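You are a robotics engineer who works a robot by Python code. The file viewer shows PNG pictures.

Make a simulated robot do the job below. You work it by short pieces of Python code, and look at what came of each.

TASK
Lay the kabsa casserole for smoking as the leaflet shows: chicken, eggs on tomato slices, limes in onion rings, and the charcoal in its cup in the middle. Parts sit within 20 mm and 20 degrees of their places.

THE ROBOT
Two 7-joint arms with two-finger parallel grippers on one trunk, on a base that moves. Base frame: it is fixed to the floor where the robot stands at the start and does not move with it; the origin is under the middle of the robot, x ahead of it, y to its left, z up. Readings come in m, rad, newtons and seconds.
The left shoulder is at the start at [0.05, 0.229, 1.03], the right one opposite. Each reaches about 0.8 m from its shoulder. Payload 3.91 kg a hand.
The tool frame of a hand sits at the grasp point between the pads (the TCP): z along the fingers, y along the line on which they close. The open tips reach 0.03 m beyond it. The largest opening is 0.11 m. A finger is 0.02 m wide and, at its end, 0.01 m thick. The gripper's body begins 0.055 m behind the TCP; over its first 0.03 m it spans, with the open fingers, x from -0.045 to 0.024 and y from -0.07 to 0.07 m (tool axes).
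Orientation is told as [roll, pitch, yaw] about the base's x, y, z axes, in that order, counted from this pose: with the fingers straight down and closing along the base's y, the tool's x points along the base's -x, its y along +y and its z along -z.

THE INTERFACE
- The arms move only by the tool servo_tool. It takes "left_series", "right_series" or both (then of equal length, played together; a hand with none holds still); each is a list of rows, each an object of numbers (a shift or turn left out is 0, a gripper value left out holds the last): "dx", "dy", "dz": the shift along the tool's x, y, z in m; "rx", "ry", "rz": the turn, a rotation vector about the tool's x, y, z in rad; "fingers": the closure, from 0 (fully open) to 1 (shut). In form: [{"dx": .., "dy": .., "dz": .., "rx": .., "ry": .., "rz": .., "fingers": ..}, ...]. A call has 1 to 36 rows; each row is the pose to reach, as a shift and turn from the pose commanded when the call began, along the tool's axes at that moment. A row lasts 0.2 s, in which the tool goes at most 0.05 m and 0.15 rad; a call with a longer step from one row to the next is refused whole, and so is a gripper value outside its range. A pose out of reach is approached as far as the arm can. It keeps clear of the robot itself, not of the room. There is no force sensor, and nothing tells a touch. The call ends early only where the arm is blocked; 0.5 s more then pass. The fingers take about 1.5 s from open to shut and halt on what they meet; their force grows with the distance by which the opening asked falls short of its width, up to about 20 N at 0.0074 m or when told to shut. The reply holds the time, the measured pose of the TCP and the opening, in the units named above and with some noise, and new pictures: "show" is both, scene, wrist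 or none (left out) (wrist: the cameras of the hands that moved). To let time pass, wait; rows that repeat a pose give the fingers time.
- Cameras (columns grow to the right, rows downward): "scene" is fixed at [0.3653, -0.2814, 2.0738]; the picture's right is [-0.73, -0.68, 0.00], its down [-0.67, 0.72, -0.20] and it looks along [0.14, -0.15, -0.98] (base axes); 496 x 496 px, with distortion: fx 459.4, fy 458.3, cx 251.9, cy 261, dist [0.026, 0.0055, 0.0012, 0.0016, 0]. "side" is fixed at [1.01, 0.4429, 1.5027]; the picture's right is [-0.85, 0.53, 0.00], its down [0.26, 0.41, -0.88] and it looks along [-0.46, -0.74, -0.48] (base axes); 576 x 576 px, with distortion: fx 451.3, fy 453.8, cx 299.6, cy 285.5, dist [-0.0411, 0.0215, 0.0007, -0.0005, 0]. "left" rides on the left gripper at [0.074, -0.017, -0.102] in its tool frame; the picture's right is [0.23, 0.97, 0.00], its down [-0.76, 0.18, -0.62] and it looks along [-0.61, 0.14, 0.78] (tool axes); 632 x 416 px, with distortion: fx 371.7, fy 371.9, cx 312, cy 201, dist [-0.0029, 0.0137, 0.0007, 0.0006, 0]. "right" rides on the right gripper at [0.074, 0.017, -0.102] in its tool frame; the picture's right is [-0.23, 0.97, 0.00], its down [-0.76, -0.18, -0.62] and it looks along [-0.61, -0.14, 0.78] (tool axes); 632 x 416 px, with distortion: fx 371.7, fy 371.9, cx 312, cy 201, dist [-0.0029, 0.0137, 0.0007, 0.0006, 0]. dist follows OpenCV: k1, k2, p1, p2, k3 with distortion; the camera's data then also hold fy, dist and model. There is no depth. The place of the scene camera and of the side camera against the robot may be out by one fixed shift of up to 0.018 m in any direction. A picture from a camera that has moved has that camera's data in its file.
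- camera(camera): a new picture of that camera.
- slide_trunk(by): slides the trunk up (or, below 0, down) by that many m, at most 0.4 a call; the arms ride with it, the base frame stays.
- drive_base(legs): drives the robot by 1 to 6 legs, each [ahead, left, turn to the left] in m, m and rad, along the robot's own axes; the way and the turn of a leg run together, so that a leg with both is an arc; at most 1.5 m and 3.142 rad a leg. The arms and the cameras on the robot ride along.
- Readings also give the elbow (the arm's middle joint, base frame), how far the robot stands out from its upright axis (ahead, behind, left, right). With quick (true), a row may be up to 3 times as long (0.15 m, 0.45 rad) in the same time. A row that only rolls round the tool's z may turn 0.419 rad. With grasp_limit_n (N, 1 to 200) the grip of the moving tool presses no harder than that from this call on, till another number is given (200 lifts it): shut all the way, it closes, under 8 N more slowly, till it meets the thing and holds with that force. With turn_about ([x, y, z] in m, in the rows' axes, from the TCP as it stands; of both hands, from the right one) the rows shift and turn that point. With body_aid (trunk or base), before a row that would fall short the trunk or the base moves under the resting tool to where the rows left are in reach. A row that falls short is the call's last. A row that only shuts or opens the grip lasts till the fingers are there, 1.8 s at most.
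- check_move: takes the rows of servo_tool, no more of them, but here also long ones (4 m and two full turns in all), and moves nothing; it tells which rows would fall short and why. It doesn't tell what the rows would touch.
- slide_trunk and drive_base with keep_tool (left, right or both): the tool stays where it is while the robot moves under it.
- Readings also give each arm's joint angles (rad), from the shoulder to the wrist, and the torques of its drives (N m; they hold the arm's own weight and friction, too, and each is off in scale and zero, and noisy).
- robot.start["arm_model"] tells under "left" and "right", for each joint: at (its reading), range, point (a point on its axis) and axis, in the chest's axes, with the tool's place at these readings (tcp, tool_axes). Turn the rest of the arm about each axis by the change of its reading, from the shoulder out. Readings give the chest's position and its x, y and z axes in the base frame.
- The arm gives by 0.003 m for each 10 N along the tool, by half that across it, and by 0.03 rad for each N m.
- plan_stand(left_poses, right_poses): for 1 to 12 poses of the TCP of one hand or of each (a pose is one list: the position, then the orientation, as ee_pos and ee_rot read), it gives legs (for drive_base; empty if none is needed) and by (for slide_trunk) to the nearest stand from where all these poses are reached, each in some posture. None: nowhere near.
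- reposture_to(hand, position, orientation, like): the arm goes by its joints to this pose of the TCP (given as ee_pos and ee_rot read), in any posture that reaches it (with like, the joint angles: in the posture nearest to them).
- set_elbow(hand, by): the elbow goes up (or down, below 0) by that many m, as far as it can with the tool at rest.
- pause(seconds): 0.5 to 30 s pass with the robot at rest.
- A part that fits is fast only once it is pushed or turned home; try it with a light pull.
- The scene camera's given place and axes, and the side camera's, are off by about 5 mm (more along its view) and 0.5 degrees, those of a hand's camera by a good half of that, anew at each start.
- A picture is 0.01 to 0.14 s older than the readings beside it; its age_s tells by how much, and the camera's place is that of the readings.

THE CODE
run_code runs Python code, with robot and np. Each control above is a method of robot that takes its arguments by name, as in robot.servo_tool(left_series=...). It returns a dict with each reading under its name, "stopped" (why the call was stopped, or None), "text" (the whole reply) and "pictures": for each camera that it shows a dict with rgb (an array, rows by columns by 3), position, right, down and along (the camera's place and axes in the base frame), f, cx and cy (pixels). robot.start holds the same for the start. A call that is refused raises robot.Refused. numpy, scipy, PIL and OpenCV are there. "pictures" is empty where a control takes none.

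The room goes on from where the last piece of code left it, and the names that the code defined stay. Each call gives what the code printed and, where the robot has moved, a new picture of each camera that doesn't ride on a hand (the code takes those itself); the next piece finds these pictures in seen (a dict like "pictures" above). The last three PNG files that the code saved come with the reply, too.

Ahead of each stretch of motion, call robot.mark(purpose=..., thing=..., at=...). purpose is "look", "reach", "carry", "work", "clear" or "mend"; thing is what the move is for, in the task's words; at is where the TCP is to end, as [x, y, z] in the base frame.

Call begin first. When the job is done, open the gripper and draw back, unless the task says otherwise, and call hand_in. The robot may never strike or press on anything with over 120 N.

Request:
begin()

```text
The code runs in /workdir/runs/start0.
clock: 0.0
left_ee_pos: [0.5353, 0.255, 0.9911]
left_ee_rot: [0.001, 0.0, 0.002]
left_width: 0.1097
left_joint angles: [1.637, 0.653, -1.171, 1.306, 1.504, -2.011, 0.649]
left_joint torques: [16.4, 0.09, 5.77, 0.31, 0.05, -0.05, 0.05]
left_elbow: [0.3075, 0.4036, 1.0545]
right_ee_pos: [0.3919, -0.1411, 1.0453]
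right_ee_rot: [0.0, 0.0, -0.001]
right_width: 0.1097
right_joint angles: [1.819, 0.625, -1.199, 1.81, -1.223, 2.011, -1.84]
right_joint torques: [11.7, -0.93, 5.79, -2.82, 0.0, 0.12, -0.09]
right_elbow: [0.3013, -0.394, 1.1014]
trunk travel left (down, up): [-0.25, 0.253]
robot x, y, heading: [0.0002, 0.0011, 0.002]
stands out: [0.583, 0.295, 0.474, 0.463]
chest position: [0.0003, 0.0001, 1.0294]
chest axes: [[1.0, 0.0, 0.0], [0.0, 1.0, 0.0], [0.0, 0.0, 1.0]]
at 0 s; pictures: scene, side
```

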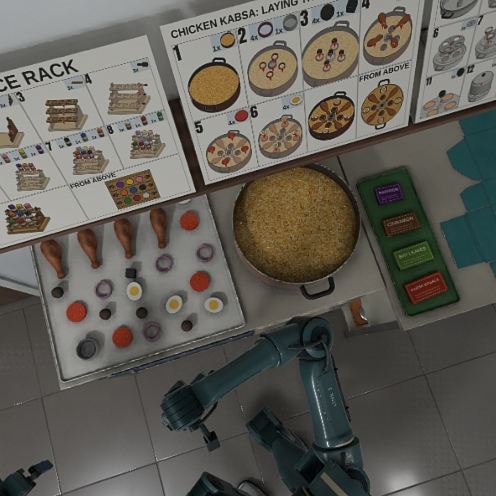

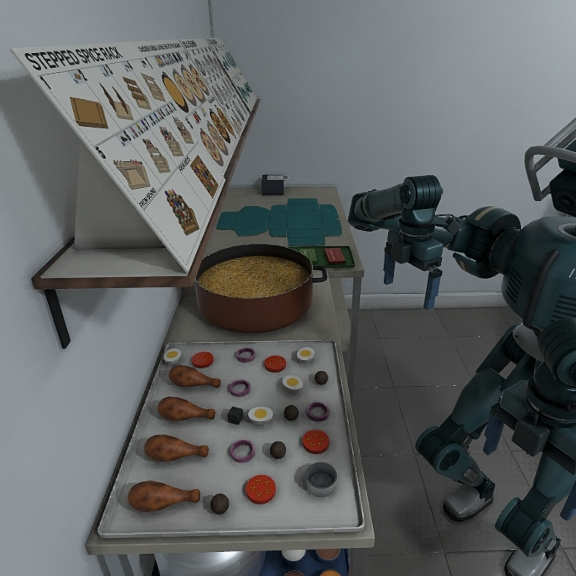

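```python
import numpy as np, cv2
from PIL import Image
print(robot.start.keys())
print(robot.start['text'] if 'text' in robot.start else '')
for k,v in robot.start['pictures'].items():
    print(k,{a:(b if a!='rgb' else b.shape) for a,b in v.items()})
sc=robot.start['pictures']['scene']['rgb']
def crop(img,x0,y0,x1,y1,s,name):
    im=Image.fromarray(img[y0:y1,x0:x1]).resize(((x1-x0)*s,(y1-y0)*s),Image.BICUBIC); im.save(name)
crop(sc,155,0,430,195,5,'a.png')
crop(sc,20,150,380,400,4,'b.png')
print(robot.start['arm_model'])
```

```text
dict_keys(['stopped', 'text', 'clock', 'left_ee_pos', 'left_ee_rot', 'left_width', 'left_joint angles', 'left_joint torques', 'left_elbow', 'right_ee_pos', 'right_ee_rot', 'right_width', 'right_joint angles', 'right_joint torques', 'right_elbow', 'trunk travel left (down, up)', 'robot x, y, heading', 'stands out', 'chest position', 'chest axes', 'pictures', 'arm_model'])
clock: 0.0
left_ee_pos: [0.5353, 0.255, 0.9911]
left_ee_rot: [0.001, 0.0, 0.002]
left_width: 0.1097
left_joint angles: [1.637, 0.653, -1.171, 1.306, 1.504, -2.011, 0.649]
left_joint torques: [16.4, 0.09, 5.77, 0.31, 0.05, -0.05, 0.05]
left_elbow: [0.3075, 0.4036, 1.0545]
right_ee_pos: [0.3919, -0.1411, 1.0453]
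right_ee_rot: [0.0, 0.0, -0.001]
right_width: 0.1097
right_joint angles: [1.819, 0.625, -1.199, 1.81, -1.223, 2.011, -1.84]
right_joint torques: [11.7, -0.93, 5.79, -2.82, 0.0, 0.12, -0.09]
right_elbow: [0.3013, -0.394, 1.1014]
trunk travel left (down, up): [-0.25, 0.253]
robot x, y, heading: [0.0002, 0.0011, 0.002]
stands out: [0.583, 0.295, 0.474, 0.463]
chest position: [0.0003, 0.0001, 1.0294]
chest axes: [[1.0, 0.0, 0.0], [0.0, 1.0, 0.0], [0.0, 0.0, 1.0]]
scene {'position': array([ 0.3653, -0.2814,  2.0738]), 'right': array([-0.7338, -0.6793,  0.    ]), 'down': array([-0.6653,  0.7187, -0.2021]), 'along': array([ 0.1373, -0.1483, -0.9794]), 'f': 459.4, 'cx': 251.9, 'cy': 261.0, 'fy': 458.3, 'dist': array([0.026 , 0.0055, 0.0012, 0.0016, 0.    ]), 'model': 'radial', 'age_s': 0.034, 'rgb': (496, 496, 3)}
right {'position': array([ 0.319 , -0.1244,  1.1473]), 'right': array([ 2.274e-01,  9.739e-01, -7.000e-04]), 'down': array([ 0.762 , -0.1775,  0.6228]), 'along': array([ 0.6064, -0.1421, -0.7824]), 'f': 371.7, 'cx': 312.0, 'cy': 201.0, 'fy': 371.9, 'dist': array([-0.0029,  0.0137,  0.0007,  0.0006,  0.    ]), 'model': 'radial', 'age_s': 0.048, 'rgb': (416, 632, 3)}
left {'position': array([0.4613, 0.238 , 1.094 ]), 'right': array([-2.276e-01,  9.737e-01,  2.000e-04]), 'down': array([0.761 , 0.1777, 0.6239]), 'along': array([ 0.6075,  0.1422, -0.7815]), 'f': 371.7, 'cx': 312.0, 'cy': 201.0, 'fy': 371.9, 'dist': array([-0.0029,  0.0137,  0.0007,  0.0006,  0.    ]), 'model': 'radial', 'age_s': 0.04, 'rgb': (416, 632, 3)}
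side {'position': array([1.01  , 0.4429, 1.5027]), 'right': array([-0.8495,  0.5275,  0.    ]), 'down': array([ 0.2554,  0.4113, -0.875 ]), 'along': array([-0.4616, -0.7433, -0.4841]), 'f': 451.3, 'cx': 299.6, 'cy': 285.5, 'fy': 453.8, 'dist': array([-0.0411,  0.0215,  0.0007, -0.0005,  0.    ]), 'model': 'radial', 'age_s': 0.03, 'rgb': (576, 576, 3)}
{'left': {'at': [1.63747, 0.65188, -1.17024, 1.30463, 1.5036, -2.0101, 0.64874], 'range': [[-1.15192, 2.96706], [-0.40143, 2.56563], [-2.56563, 2.56563], [0.03491, 2.51327], [-2.86234, 2.86234], [-2.00713, 2.00713], [-3.00197, 3.00197]], 'point': [[0.05, 0.1646, 0.0], [0.05, 0.229, 0.0], [0.1238, 0.2854, 0.0049], [0.3065, 0.4024, 0.0249], [0.3883, 0.3655, 0.0645], [0.5354, 0.254, 0.1513], [0.5354, 0.254, 0.0963]], 'axis': [[0.0, -1.0, 0.0], [-0.0666, 0.0, 0.9978], [-0.7932, -0.6067, -0.053], [0.2974, -0.3099, -0.9031], [-0.7214, 0.5467, -0.4252], [-0.6041, -0.7969, 0.0002], [0.0002, 0.0002, 1.0]], 'slides': [False, False, False, False, False, False, False], 'tcp': [0.5354, 0.254, -0.0387], 'tool_axes': [[-1.0, -0.0002, 0.0002], [-0.0002, 1.0, -0.0002], [-0.0002, -0.0002, -1.0]]}, 'right': {'at': [1.81863, 0.62413, -1.19852, 1.80991, -1.22313, 2.00992, -1.83888], 'range': [[-1.15192, 2.96706], [-0.40143, 2.56563], [-2.56563, 2.56563], [0.03491, 2.51327], [-2.86234, 2.86234], [-2.00713, 2.00713], [-3.00197, 3.00197]], 'point': [[0.05, -0.1646, 0.0], [0.05, -0.229, 0.0], [0.1232, -0.2833, 0.0185], [0.3026, -0.395, 0.0714], [0.343, -0.319, 0.1184], [0.3919, -0.141, 0.2052], [0.3919, -0.141, 0.1502]], 'axis': [[0.0, -1.0, 0.0], [0.2453, 0.0, -0.9695], [0.7867, -0.5844, 0.199], [-0.4346, -0.2952, 0.8509], [0.2397, 0.8728, 0.4252], [-0.9643, 0.2649, -0.0001], [0.0001, 0.0, -1.0]], 'slides': [False, False, False, False, False, False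, False], 'tcp': [0.3919, -0.141, 0.0152], 'tool_axes': [[-1.0, 0.0, -0.0001], [0.0, 1.0, 0.0], [0.0001, 0.0, -1.0]]}}
at 0 s; pictures: a.png, b.png
```

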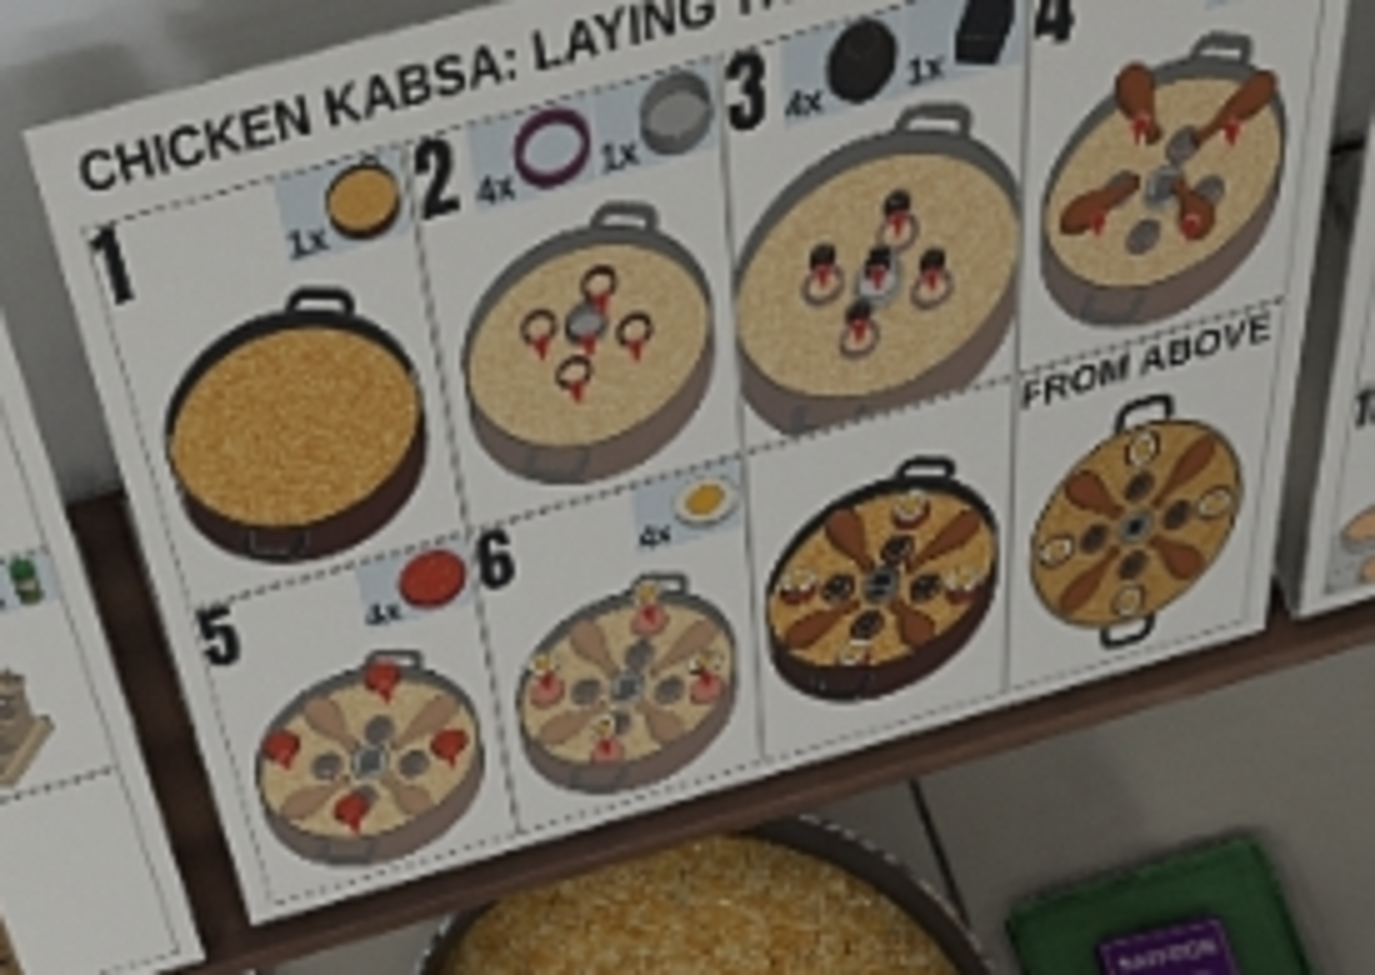

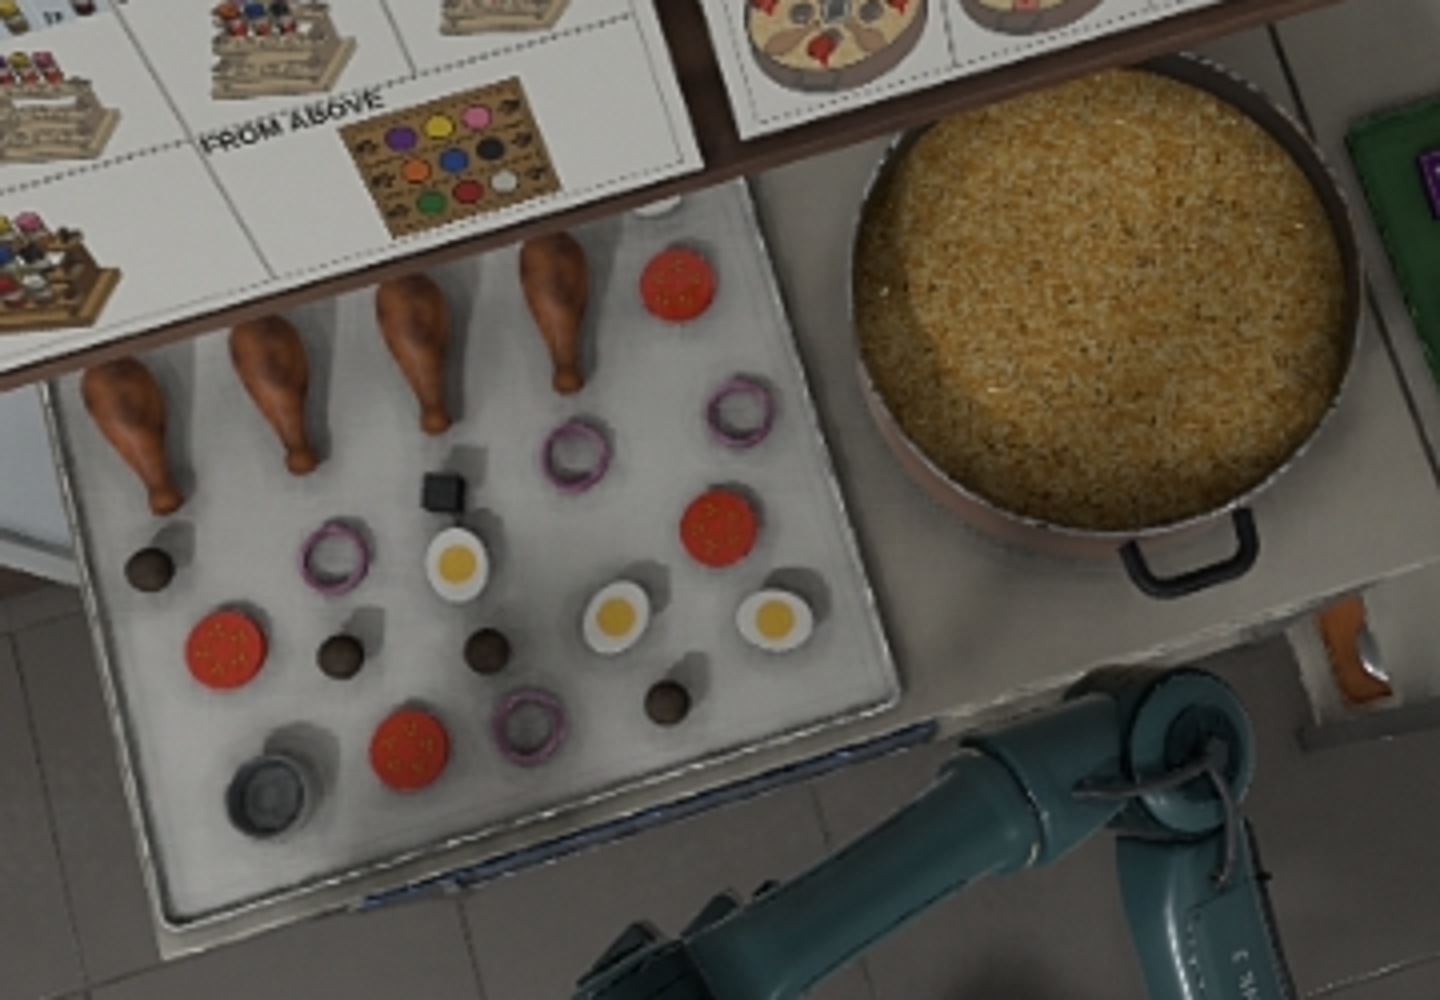

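```python
def grab(cam,n=8):
    ims=[];P=None
    for i in range(n):
        r=robot.camera(camera=cam); P=r['pictures'][cam]; ims.append(P['rgb'].astype(np.float32))
    P=dict(P); P['f32']=np.mean(ims,0); P['rgb']=np.clip(P['f32']+.5,0,255).astype(np.uint8)
    return P
S0=grab('scene',16); D0=grab('side',16); L0=grab('left',4); R0=grab('right',4)
print(robot.camera(camera='scene')['clock'])
Image.fromarray(np.vstack([L0['rgb'],R0['rgb']])).save('a.png')
crop(D0['rgb'],70,220,400,570,4,'b.png')
crop(S0['rgb'],340,60,430,140,12,'c.png')
```

```text
Traceback (most recent call last):
  File "code2", line 9, in <module>
    print(robot.camera(camera='scene')['clock'])
          ~~~~~~~~~~~~~~~~~~~~~~~~~~~~^^^^^^^^^
KeyError: 'clock'
at 0 s; pictures: none, as the robot has not moved
```

```python
Image.fromarray(np.vstack([L0['rgb'],R0['rgb']])).save('a.png')
crop(D0['rgb'],70,220,400,570,4,'b.png')
crop(S0['rgb'],340,60,430,140,12,'c.png')
```

```text
at 0 s; pictures: a.png, b.png, c.png
```

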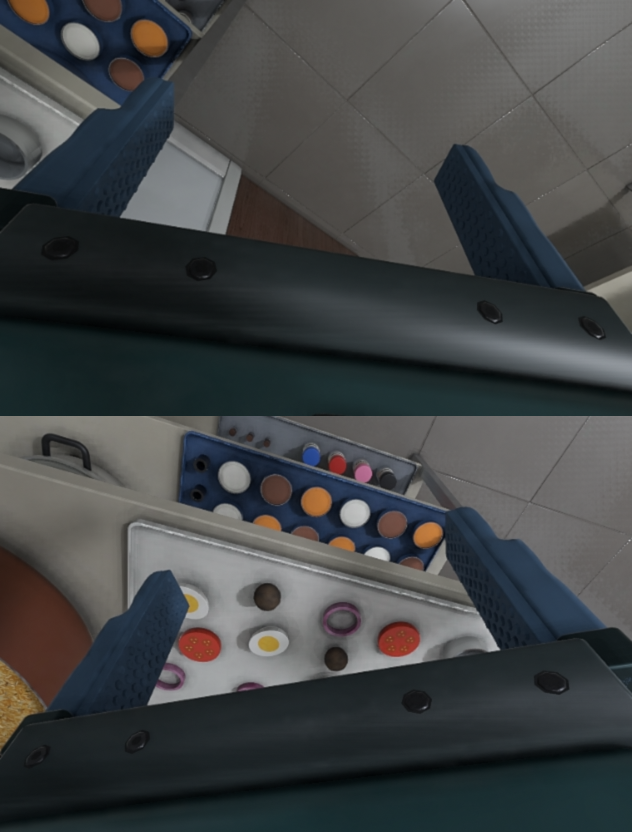

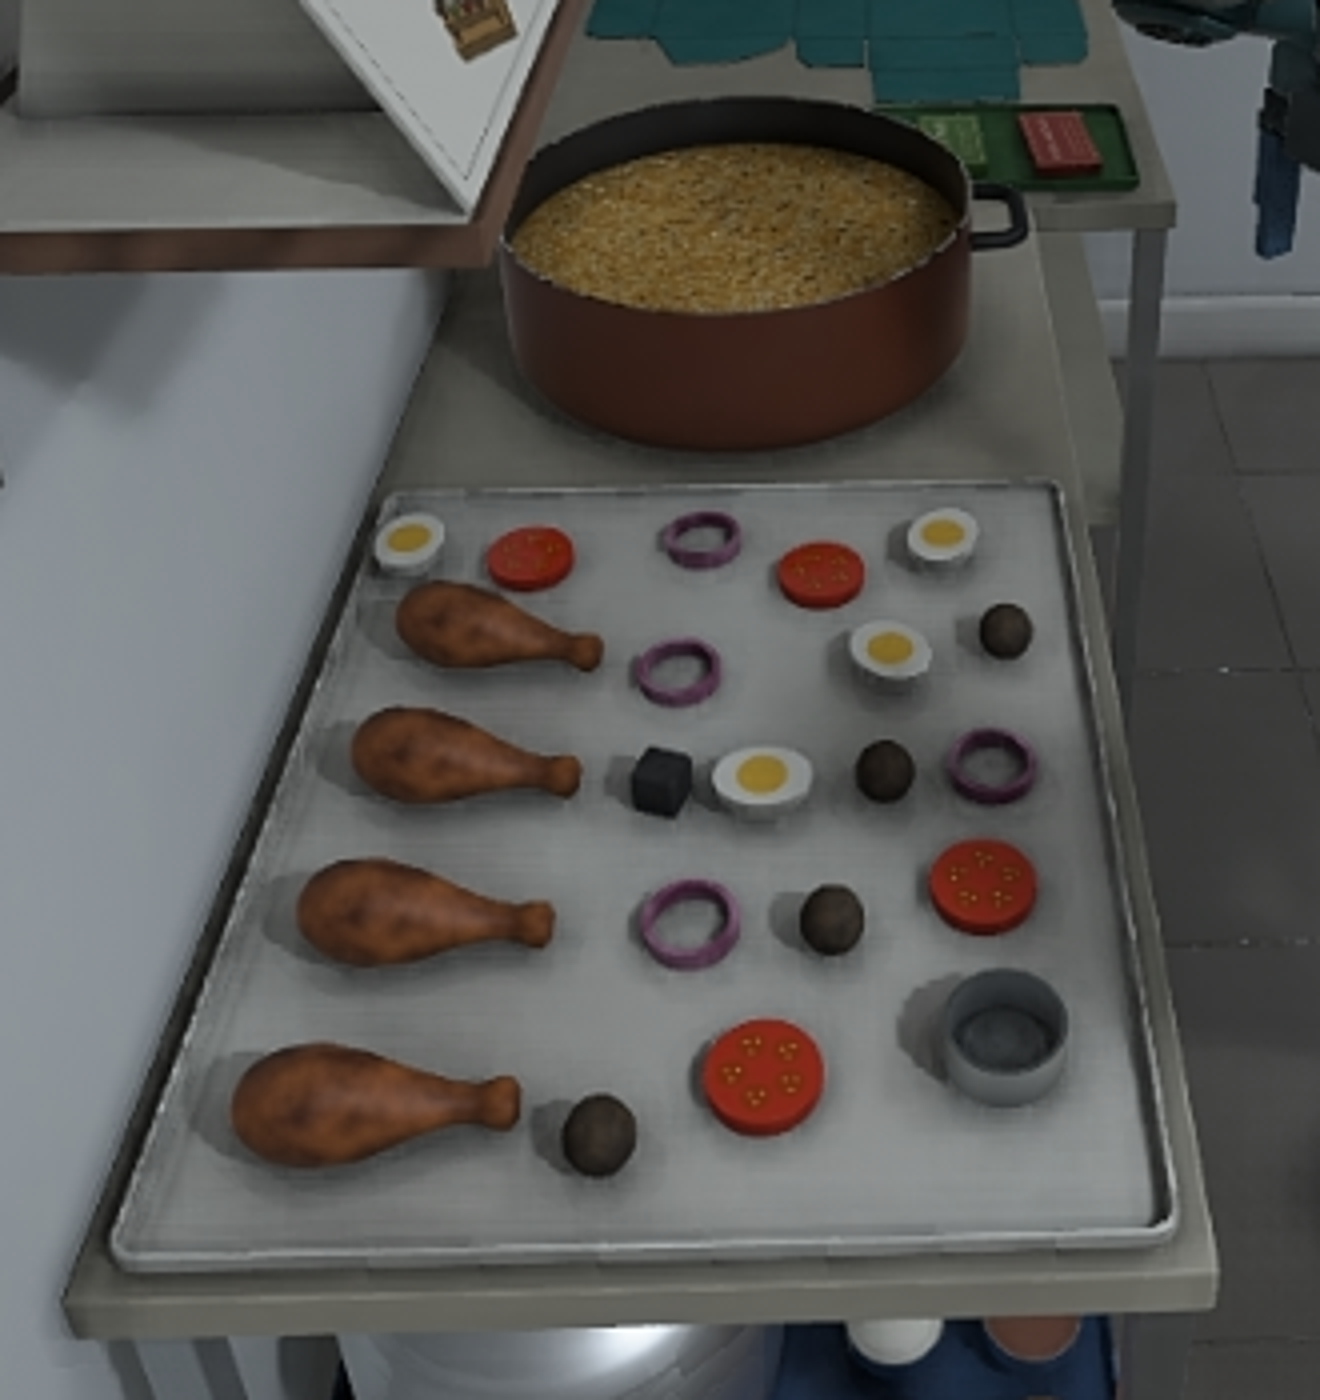

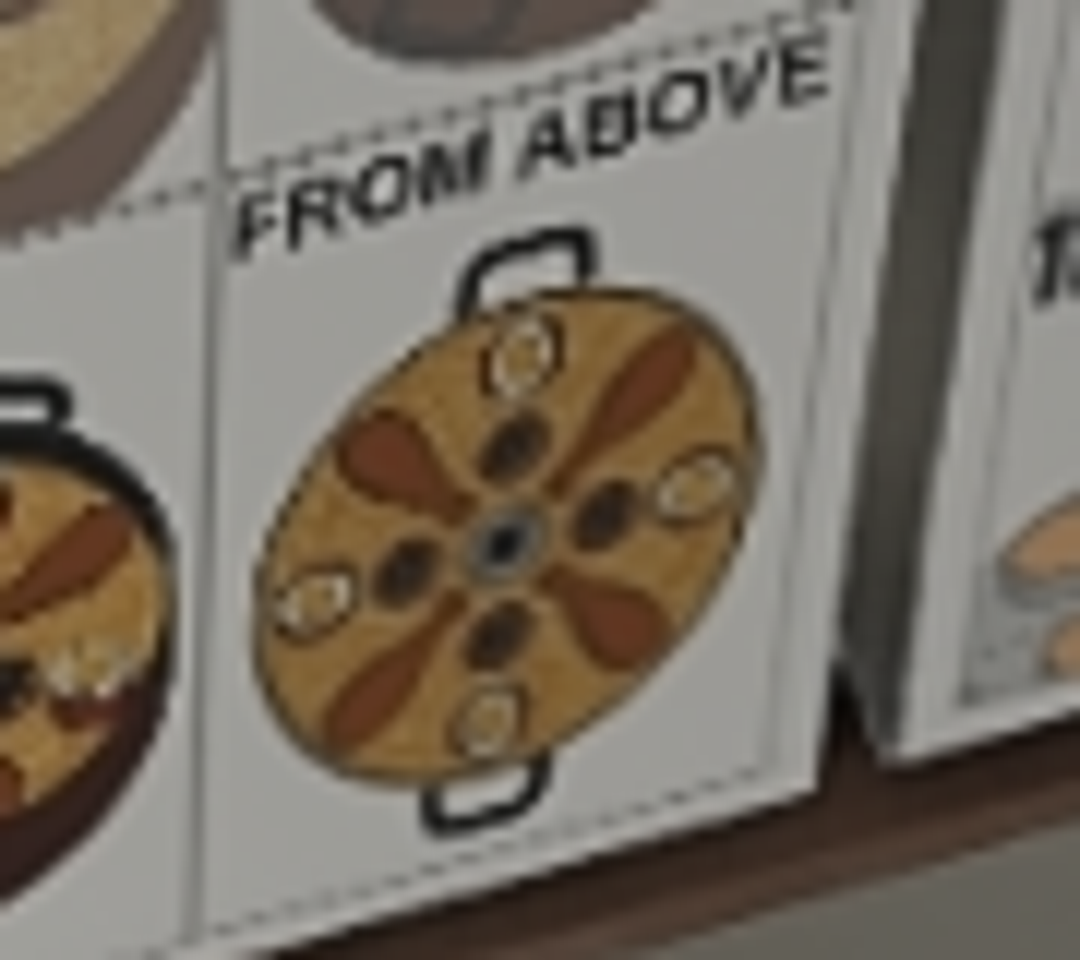

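```python
from scipy.optimize import least_squares
from scipy.spatial.transform import Rotation as Rot
def Kof(P): return np.array([[P['f'],0,P['cx']],[0,P['fy'],P['cy']],[0,0,1.]])
def Rof(P):
    M=np.array([P['right'],P['down'],P['along']],float); u,s,vt=np.linalg.svd(M); return u@vt
def ray(P,uv):
    uv=np.atleast_2d(np.array(uv,float))
    n=cv2.undistortPoints(uv.reshape(-1,1,2),Kof(P),np.array(P['dist'])).reshape(-1,2)
    d=np.c_[n,np.ones(len(n))]@Rof(P); return d/np.linalg.norm(d,axis=1)[:,None]
def proj(P,X):
    X=np.atleast_2d(np.array(X,float)); c=(X-P['position'])@Rof(P).T
    return cv2.projectPoints(c.reshape(-1,1,3),np.zeros(3),np.zeros(3),Kof(P),np.array(P['dist']))[0].reshape(-1,2)
def onz(P,uv,z):
    d=ray(P,uv); t=(z-P['position'][2])/d[:,2]; return P['position']+d*t[:,None]
def tri(obs):
    A=np.zeros((3,3));b=np.zeros(3)
    for P,uv in obs:
        d=ray(P,uv)[0]; M=np.eye(3)-np.outer(d,d); A+=M; b+=M@P['position']
    X=np.linalg.solve(A,b)
    return X,[np.round(proj(P,X)[0]-uv,1) for P,uv in obs]
np.set_printoptions(precision=4,suppress=True,linewidth=160)
def sb(x,y): return np.array([20+(x+.5)/4-.5,150+(y+.5)/4-.5])
def db(x,y): return np.array([70+(x+.5)/4-.5,220+(y+.5)/4-.5])
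pts={'tomA':(sb(225,649),db(763,1070)),'tomB':(sb(408,749),db(983,881)),'tomC':(sb(718,528),db(821,570)),'tomD':(sb(677,284),db(530,553)),
'eggA':(sb(456,565),db(762,774)),'eggB':(sb(615,617),db(889,648)),'eggC':(sb(774,620),db(942,534)),
'limeA':(sb(149,569),db(599,1135)),'limeB':(sb(340,656),db(832,919)),'limeC':(sb(487,651),db(885,771)),'limeD':(sb(667,703),db(1006,631)),
'ringA':(sb(335,558),db(689,924)),'ringB':(sb(528,726),db(991,766)),'ringC':(sb(576,456),db(678,672)),'ringD':(sb(740,411),db(702,540)),
'coal':(sb(443,493),db(661,782)),'cup':(sb(265,798),db(1006,1020)),
'tabcorner':(sb(163,958),db(1217,1270)),'traycornerNear':(sb(170,922),db(1170,1228)),'traycornerFar':(sb(898,702),db(1058,484)),
'handle':(sb(1200,583),db(1020,212))}
for k,(a,b) in pts.items():
    X,e=tri([(S0,a),(D0,b)]); print(k,X,e)
crop(S0['rgb'],0,0,496,496,3,'a.png')
crop(D0['rgb'],0,20,300,320,5,'b.png')
crop(R0['rgb'],0,0,632,416,2,'c.png')
```

```text
tomA [ 0.7966 -0.0388  0.8099] [array([0.2, 1.3]), array([-2. , -0.4])]
tomB [ 0.6556 -0.0762  0.8108] [array([0.1, 1.4]), array([-2. , -0.3])]
tomC [ 0.6066 -0.3275  0.8126] [array([0.3, 1.4]), array([-1.6, -0.3])]
tomD [ 0.7508 -0.4347  0.8136] [array([0.4, 1.2]), array([-1.4, -0.3])]
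eggA [ 0.719  -0.1871  0.8219] [array([0.2, 1.3]), array([-1.7, -0.3])]
eggB [ 0.6136 -0.2354  0.8225] [array([0.2, 1.4]), array([-1.6, -0.3])]
eggC [ 0.5326 -0.3074  0.8227] [array([0.2, 1.4]), array([-1.5, -0.3])]
limeA [ 0.8725 -0.0424  0.8169] [array([0.3, 1.3]), array([-2.2, -0.4])]
limeB [ 0.733  -0.0896  0.8178] [array([0.2, 1.4]), array([-2. , -0.4])]
limeC [ 0.662  -0.1594  0.8177] [array([0.2, 1.5]), array([-1.9, -0.3])]
limeD [ 0.547  -0.2171  0.8181] [array([0.2, 1.6]), array([-1.9, -0.3])]
ringA [ 0.7883 -0.1324  0.806 ] [array([0.3, 1.3]), array([-2. , -0.4])]
ringB [ 0.6074 -0.1415  0.8077] [array([0.2, 1.5]), array([-1.9, -0.3])]
ringC [ 0.7166 -0.297   0.8067] [array([0.3, 1.3]), array([-1.7, -0.4])]
ringD [ 0.6535 -0.3979  0.8084] [array([0.4, 1.6]), array([-1.9, -0.4])]
coal [ 0.7636 -0.2158  0.8154] [array([0.3, 1.3]), array([-1.7, -0.3])]
cup [0.6986 0.0073 0.8271] [array([0.1, 1.3]), array([-1.9, -0.3])]
tabcorner [0.6795 0.1321 0.7963] [array([-0.1,  1.6]), array([-2.5, -0.4])]
traycornerNear [0.6898 0.1113 0.8059] [array([-0. ,  2.1]), array([-3.3, -0.5])]
traycornerFar [ 0.4331 -0.3242  0.8117] [array([0.2, 1.6]), array([-1.6, -0.2])]
handle [ 0.3383 -0.5081  0.9027] [array([0.2, 1.4]), array([-1.2, -0.2])]
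at 0 s; pictures: a.png, b.png, c.png
```

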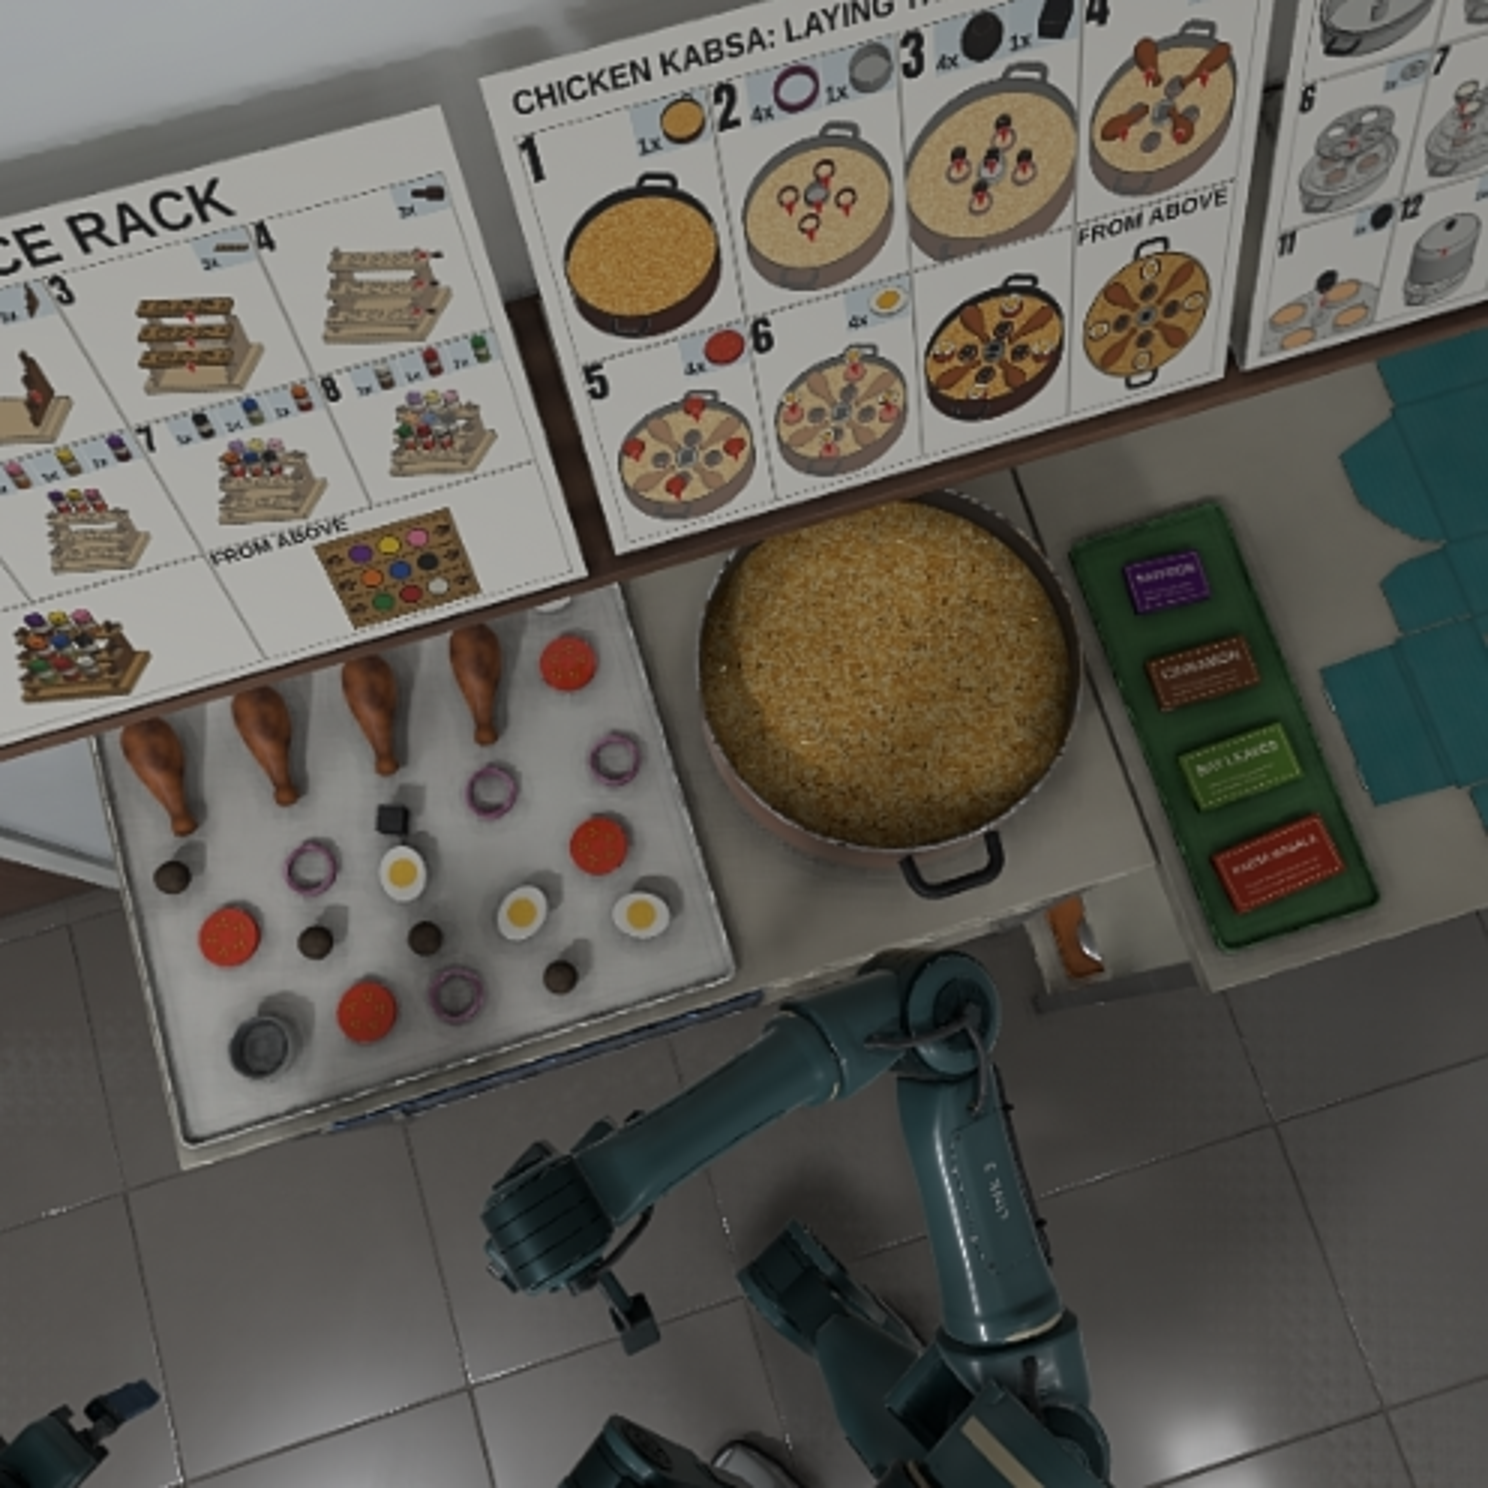

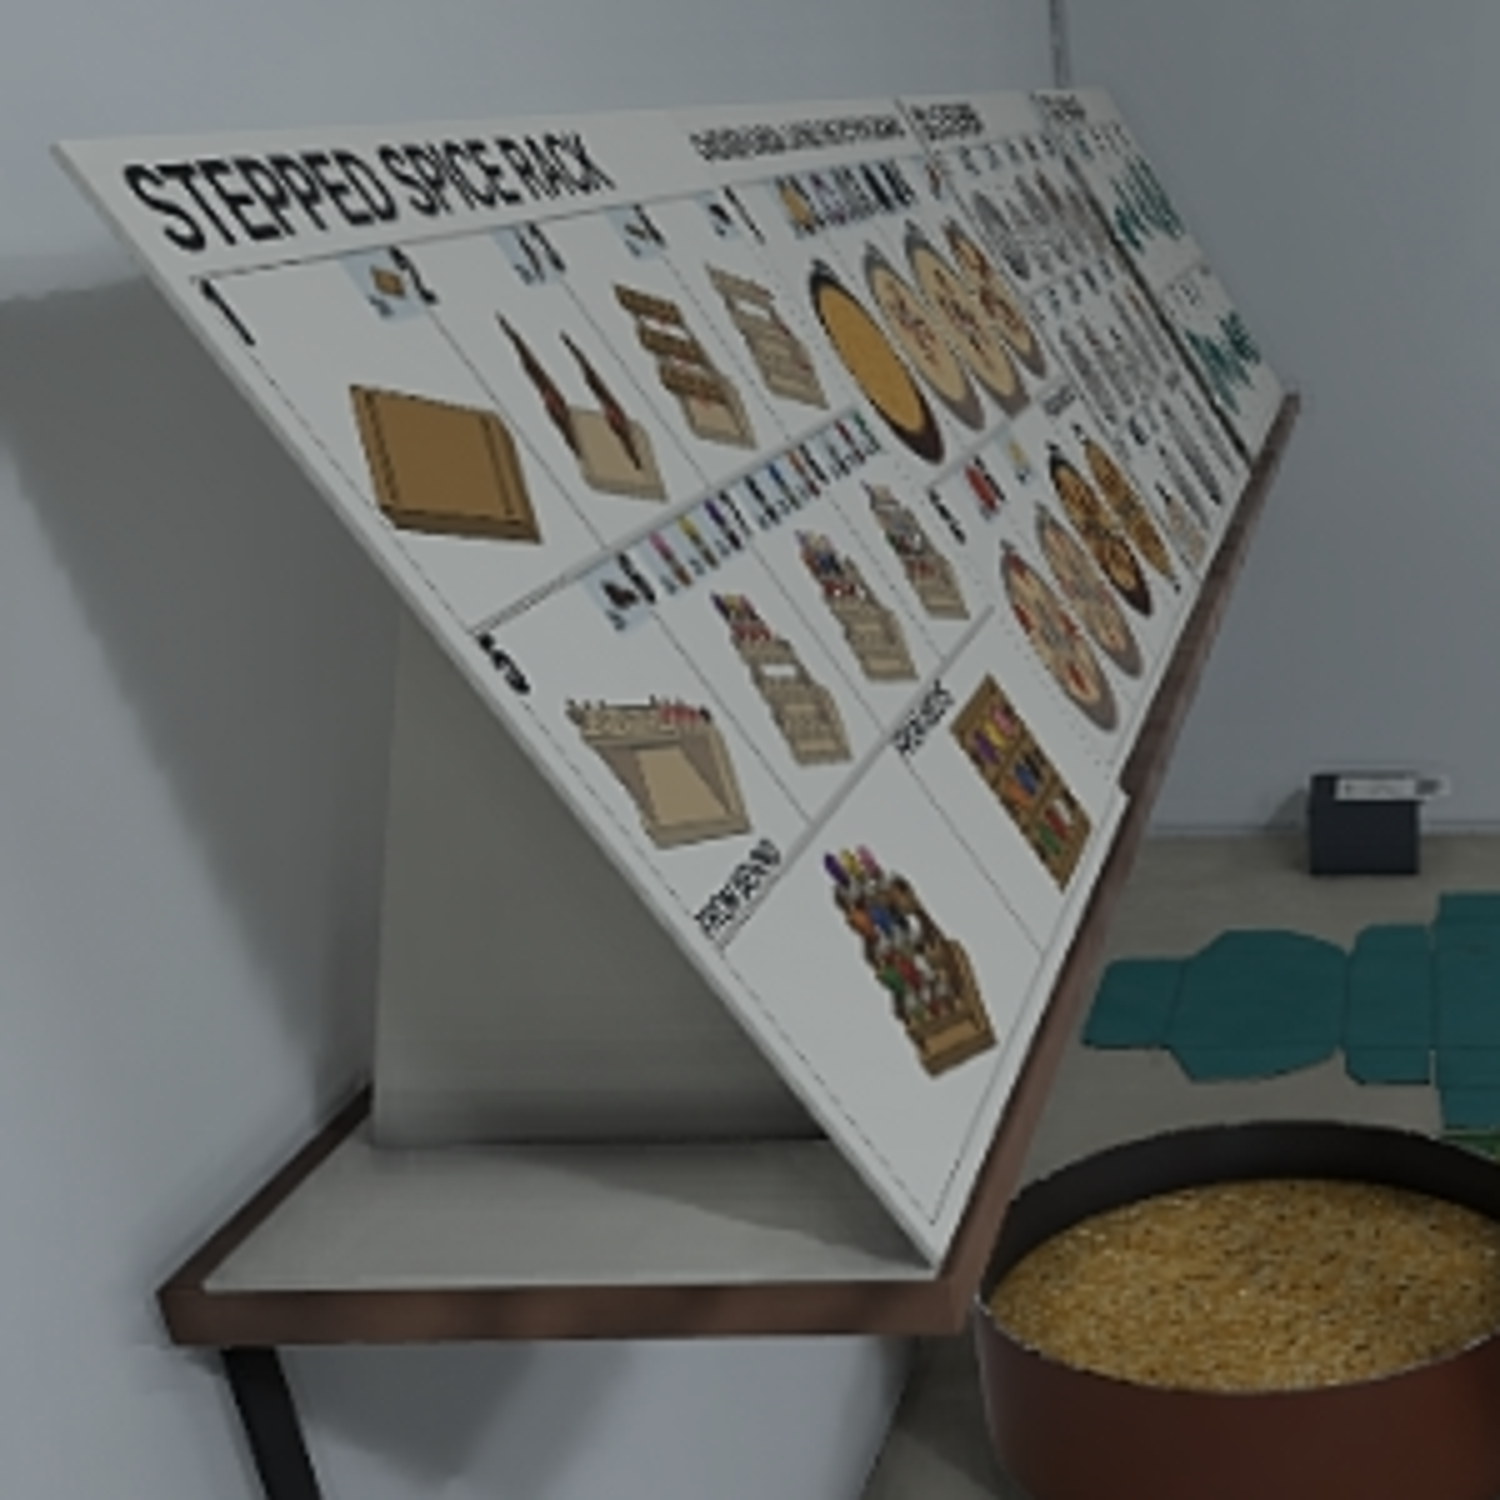

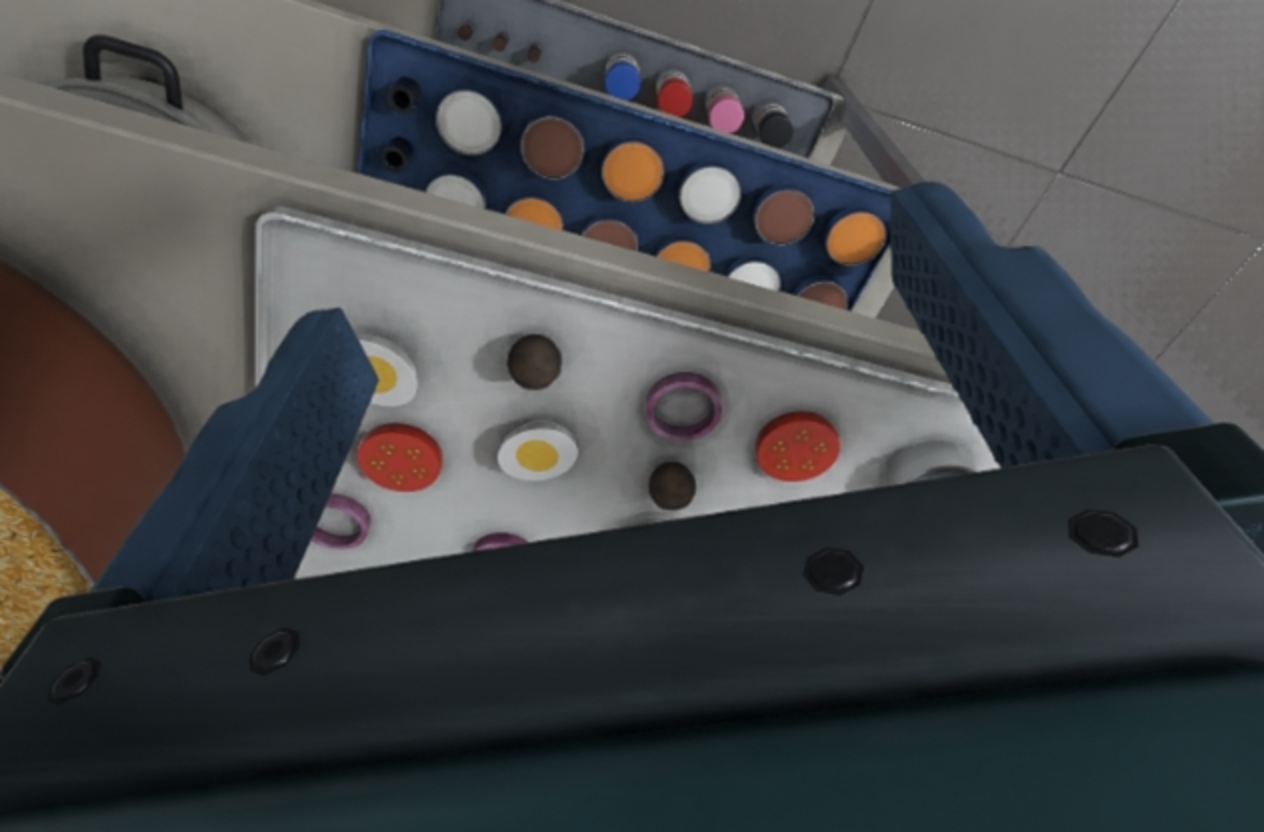

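```python
def s3(x,y): return np.array([(x+.5)/3-.5,(y+.5)/3-.5])
def d5(x,y): return np.array([(x+.5)/5-.5,20+(y+.5)/5-.5])
p2={'rackBR':(s3(587,577),d5(1128,795)),'kTL':(s3(480,78),d5(668,112)),'kBR':(s3(1226,376),d5(1197,592)),
'pan1':(s3(640,262),d5(868,357)),'pan5':(s3(686,453),d5(1056,628)),'above':(s3(1146,313),d5(1128,510)),'rackabove':(s3(400,570),d5(1022,778)),'eggic':(s3(889,300),d5(1020,457)),'tomic':(s3(723,348),d5(982,487))}
XX={}
for k,(a,b) in p2.items():
    X,e=tri([(S0,a),(D0,b)]); print(k,X,e); XX[k]=X
# table frame: u = into the table, v = to the left
a=np.array([0.6898,0.1113])-np.array([0.4331,-0.3242]); print(np.degrees(np.arctan2(a[1],a[0]))-90)
TH=np.radians(-30.5)
def uvz(X):
    X=np.array(X); return np.array([X[...,0]*np.cos(TH)+X[...,1]*np.sin(TH),-X[...,0]*np.sin(TH)+X[...,1]*np.cos(TH),X[...,2]]).T
for k in XX: print(k,uvz(XX[k]))
for k,(a,b) in pts.items():
    X,e=tri([(S0,a),(D0,b)]); print(k,uvz(X))
```

```text
rackBR [ 0.6515 -0.4323  1.2418] [array([0.2, 0.7]), array([-0.6, -0.2])]
kTL [ 0.7743 -0.5305  1.4971] [array([0.5, 0.9]), array([-0.6, -0.5])]
kBR [ 0.4413 -0.8148  1.2408] [array([0.2, 0.9]), array([-0.6, -0.2])]
pan1 [ 0.7009 -0.551   1.4045] [array([-0.2, -0.6]), array([0.4, 0.2])]
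pan5 [ 0.6438 -0.5201  1.2944] [array([0.4, 1.1]), array([-0.9, -0.4])]
above [ 0.4978 -0.7776  1.2973] [array([0.4, 1.5]), array([-0.9, -0.4])]
rackabove [ 0.7256 -0.3518  1.2784] [array([0.2, 0.5]), array([-0.5, -0.2])]
eggic [ 0.6038 -0.6524  1.3474] [array([0.4, 1.2]), array([-0.8, -0.4])]
tomic [ 0.6542 -0.5654  1.3483] [array([0.2, 0.7]), array([-0.5, -0.3])]
-30.51668902479355
rackBR [ 0.7807 -0.0418  1.2418]
kTL [ 0.9365 -0.0641  1.4971]
kBR [ 0.7938 -0.4781  1.2408]
pan1 [ 0.8836 -0.119   1.4045]
pan5 [ 0.8187 -0.1213  1.2944]
above [ 0.8236 -0.4174  1.2973]
rackabove [0.8037 0.0652 1.2784]
eggic [ 0.8513 -0.2556  1.3474]
tomic [ 0.8506 -0.1552  1.3483]
tomA [0.706  0.3709 0.8099]
tomB [0.6035 0.2671 0.8108]
tomC [0.6889 0.0257 0.8126]
tomD [0.8676 0.0065 0.8136]
eggA [0.7145 0.2037 0.8219]
eggB [0.6482 0.1086 0.8225]
eggC [0.6149 0.0055 0.8227]
limeA [0.7733 0.4063 0.8169]
limeB [0.677  0.2948 0.8178]
limeC [0.6513 0.1986 0.8177]
limeD [0.5815 0.0905 0.8181]
ringA [0.7465 0.286  0.806 ]
ringB [0.5951 0.1863 0.8077]
ringC [0.7682 0.1079 0.8067]
ringD [ 0.765  -0.0112  0.8084]
coal [0.7675 0.2016 0.8154]
cup [0.5982 0.3609 0.8271]
tabcorner [0.5184 0.4587 0.7963]
traycornerNear [0.5379 0.4461 0.8059]
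traycornerFar [ 0.5377 -0.0595  0.8117]
handle [ 0.5494 -0.2661  0.9027]
at 0 s; pictures: none, as the robot has not moved
```

```python
def xyz(U):
    U=np.array(U,float); return np.stack([U[...,0]*np.cos(TH)-U[...,1]*np.sin(TH),U[...,0]*np.sin(TH)+U[...,1]*np.cos(TH),U[...,2]],-1)
# leaflet plane
Q=np.array([XX[k] for k in ['kTL','kBR','pan1','pan5','above','eggic','tomic']])
c=Q.mean(0); n=np.linalg.svd(Q-c)[2][2]; print(uvz(n),(Q-c)@n)
if n[2]<0:n=-n
e1=np.cross([0,0,1],n); e1/=np.linalg.norm(e1); e2=np.cross(e1,n)
print(e1,e2)
def rect(P,o,e1,e2,w,h,res):
    xs=np.arange(-w/2,w/2,res); ys=np.arange(-h/2,h/2,res); gx,gy=np.meshgrid(xs,ys)
    X=o+gx[...,None]*e1+gy[...,None]*e2
    uv=proj(P,X.reshape(-1,3)).reshape(*gx.shape,2).astype(np.float32)
    im=P['f32'] if 'f32' in P else P['rgb'].astype(np.float32)
    return np.clip(cv2.remap(im,uv[...,0],uv[...,1],cv2.INTER_LANCZOS4),0,255).astype(np.uint8)
def onplane(P,uv,c,n):
    d=ray(P,uv); t=((c-P['position'])@n)/(d@n); return P['position']+d*t[:,None]
o=onplane(S0,s3(900,270),c,n)[0]
Image.fromarray(rect(S0,o,e1,e2,.46,.34,.0003)).save('a.png')
o=onplane(S0,s3(1146,313),c,n)[0]
Image.fromarray(np.clip(rect(S0,o,e1,e2,.12,.12,.0001)*1.5,0,255).astype(np.uint8)).save('b.png')
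Image.fromarray(np.clip(rect(S0,onplane(S0,s3(920,380),c,n)[0],e1,e2,.22,.13,.00015)*1.5,0,255).astype(np.uint8)).save('c.png')
```

```text
[-0.8637 -0.0122  0.5038] [-0.0001 -0.001  -0.0005  0.0002  0.001   0.0003  0.0001]
[-0.4954 -0.8687  0.    ] [-0.4377  0.2496 -0.8638]
at 0 s; pictures: a.png, b.png, c.png
```

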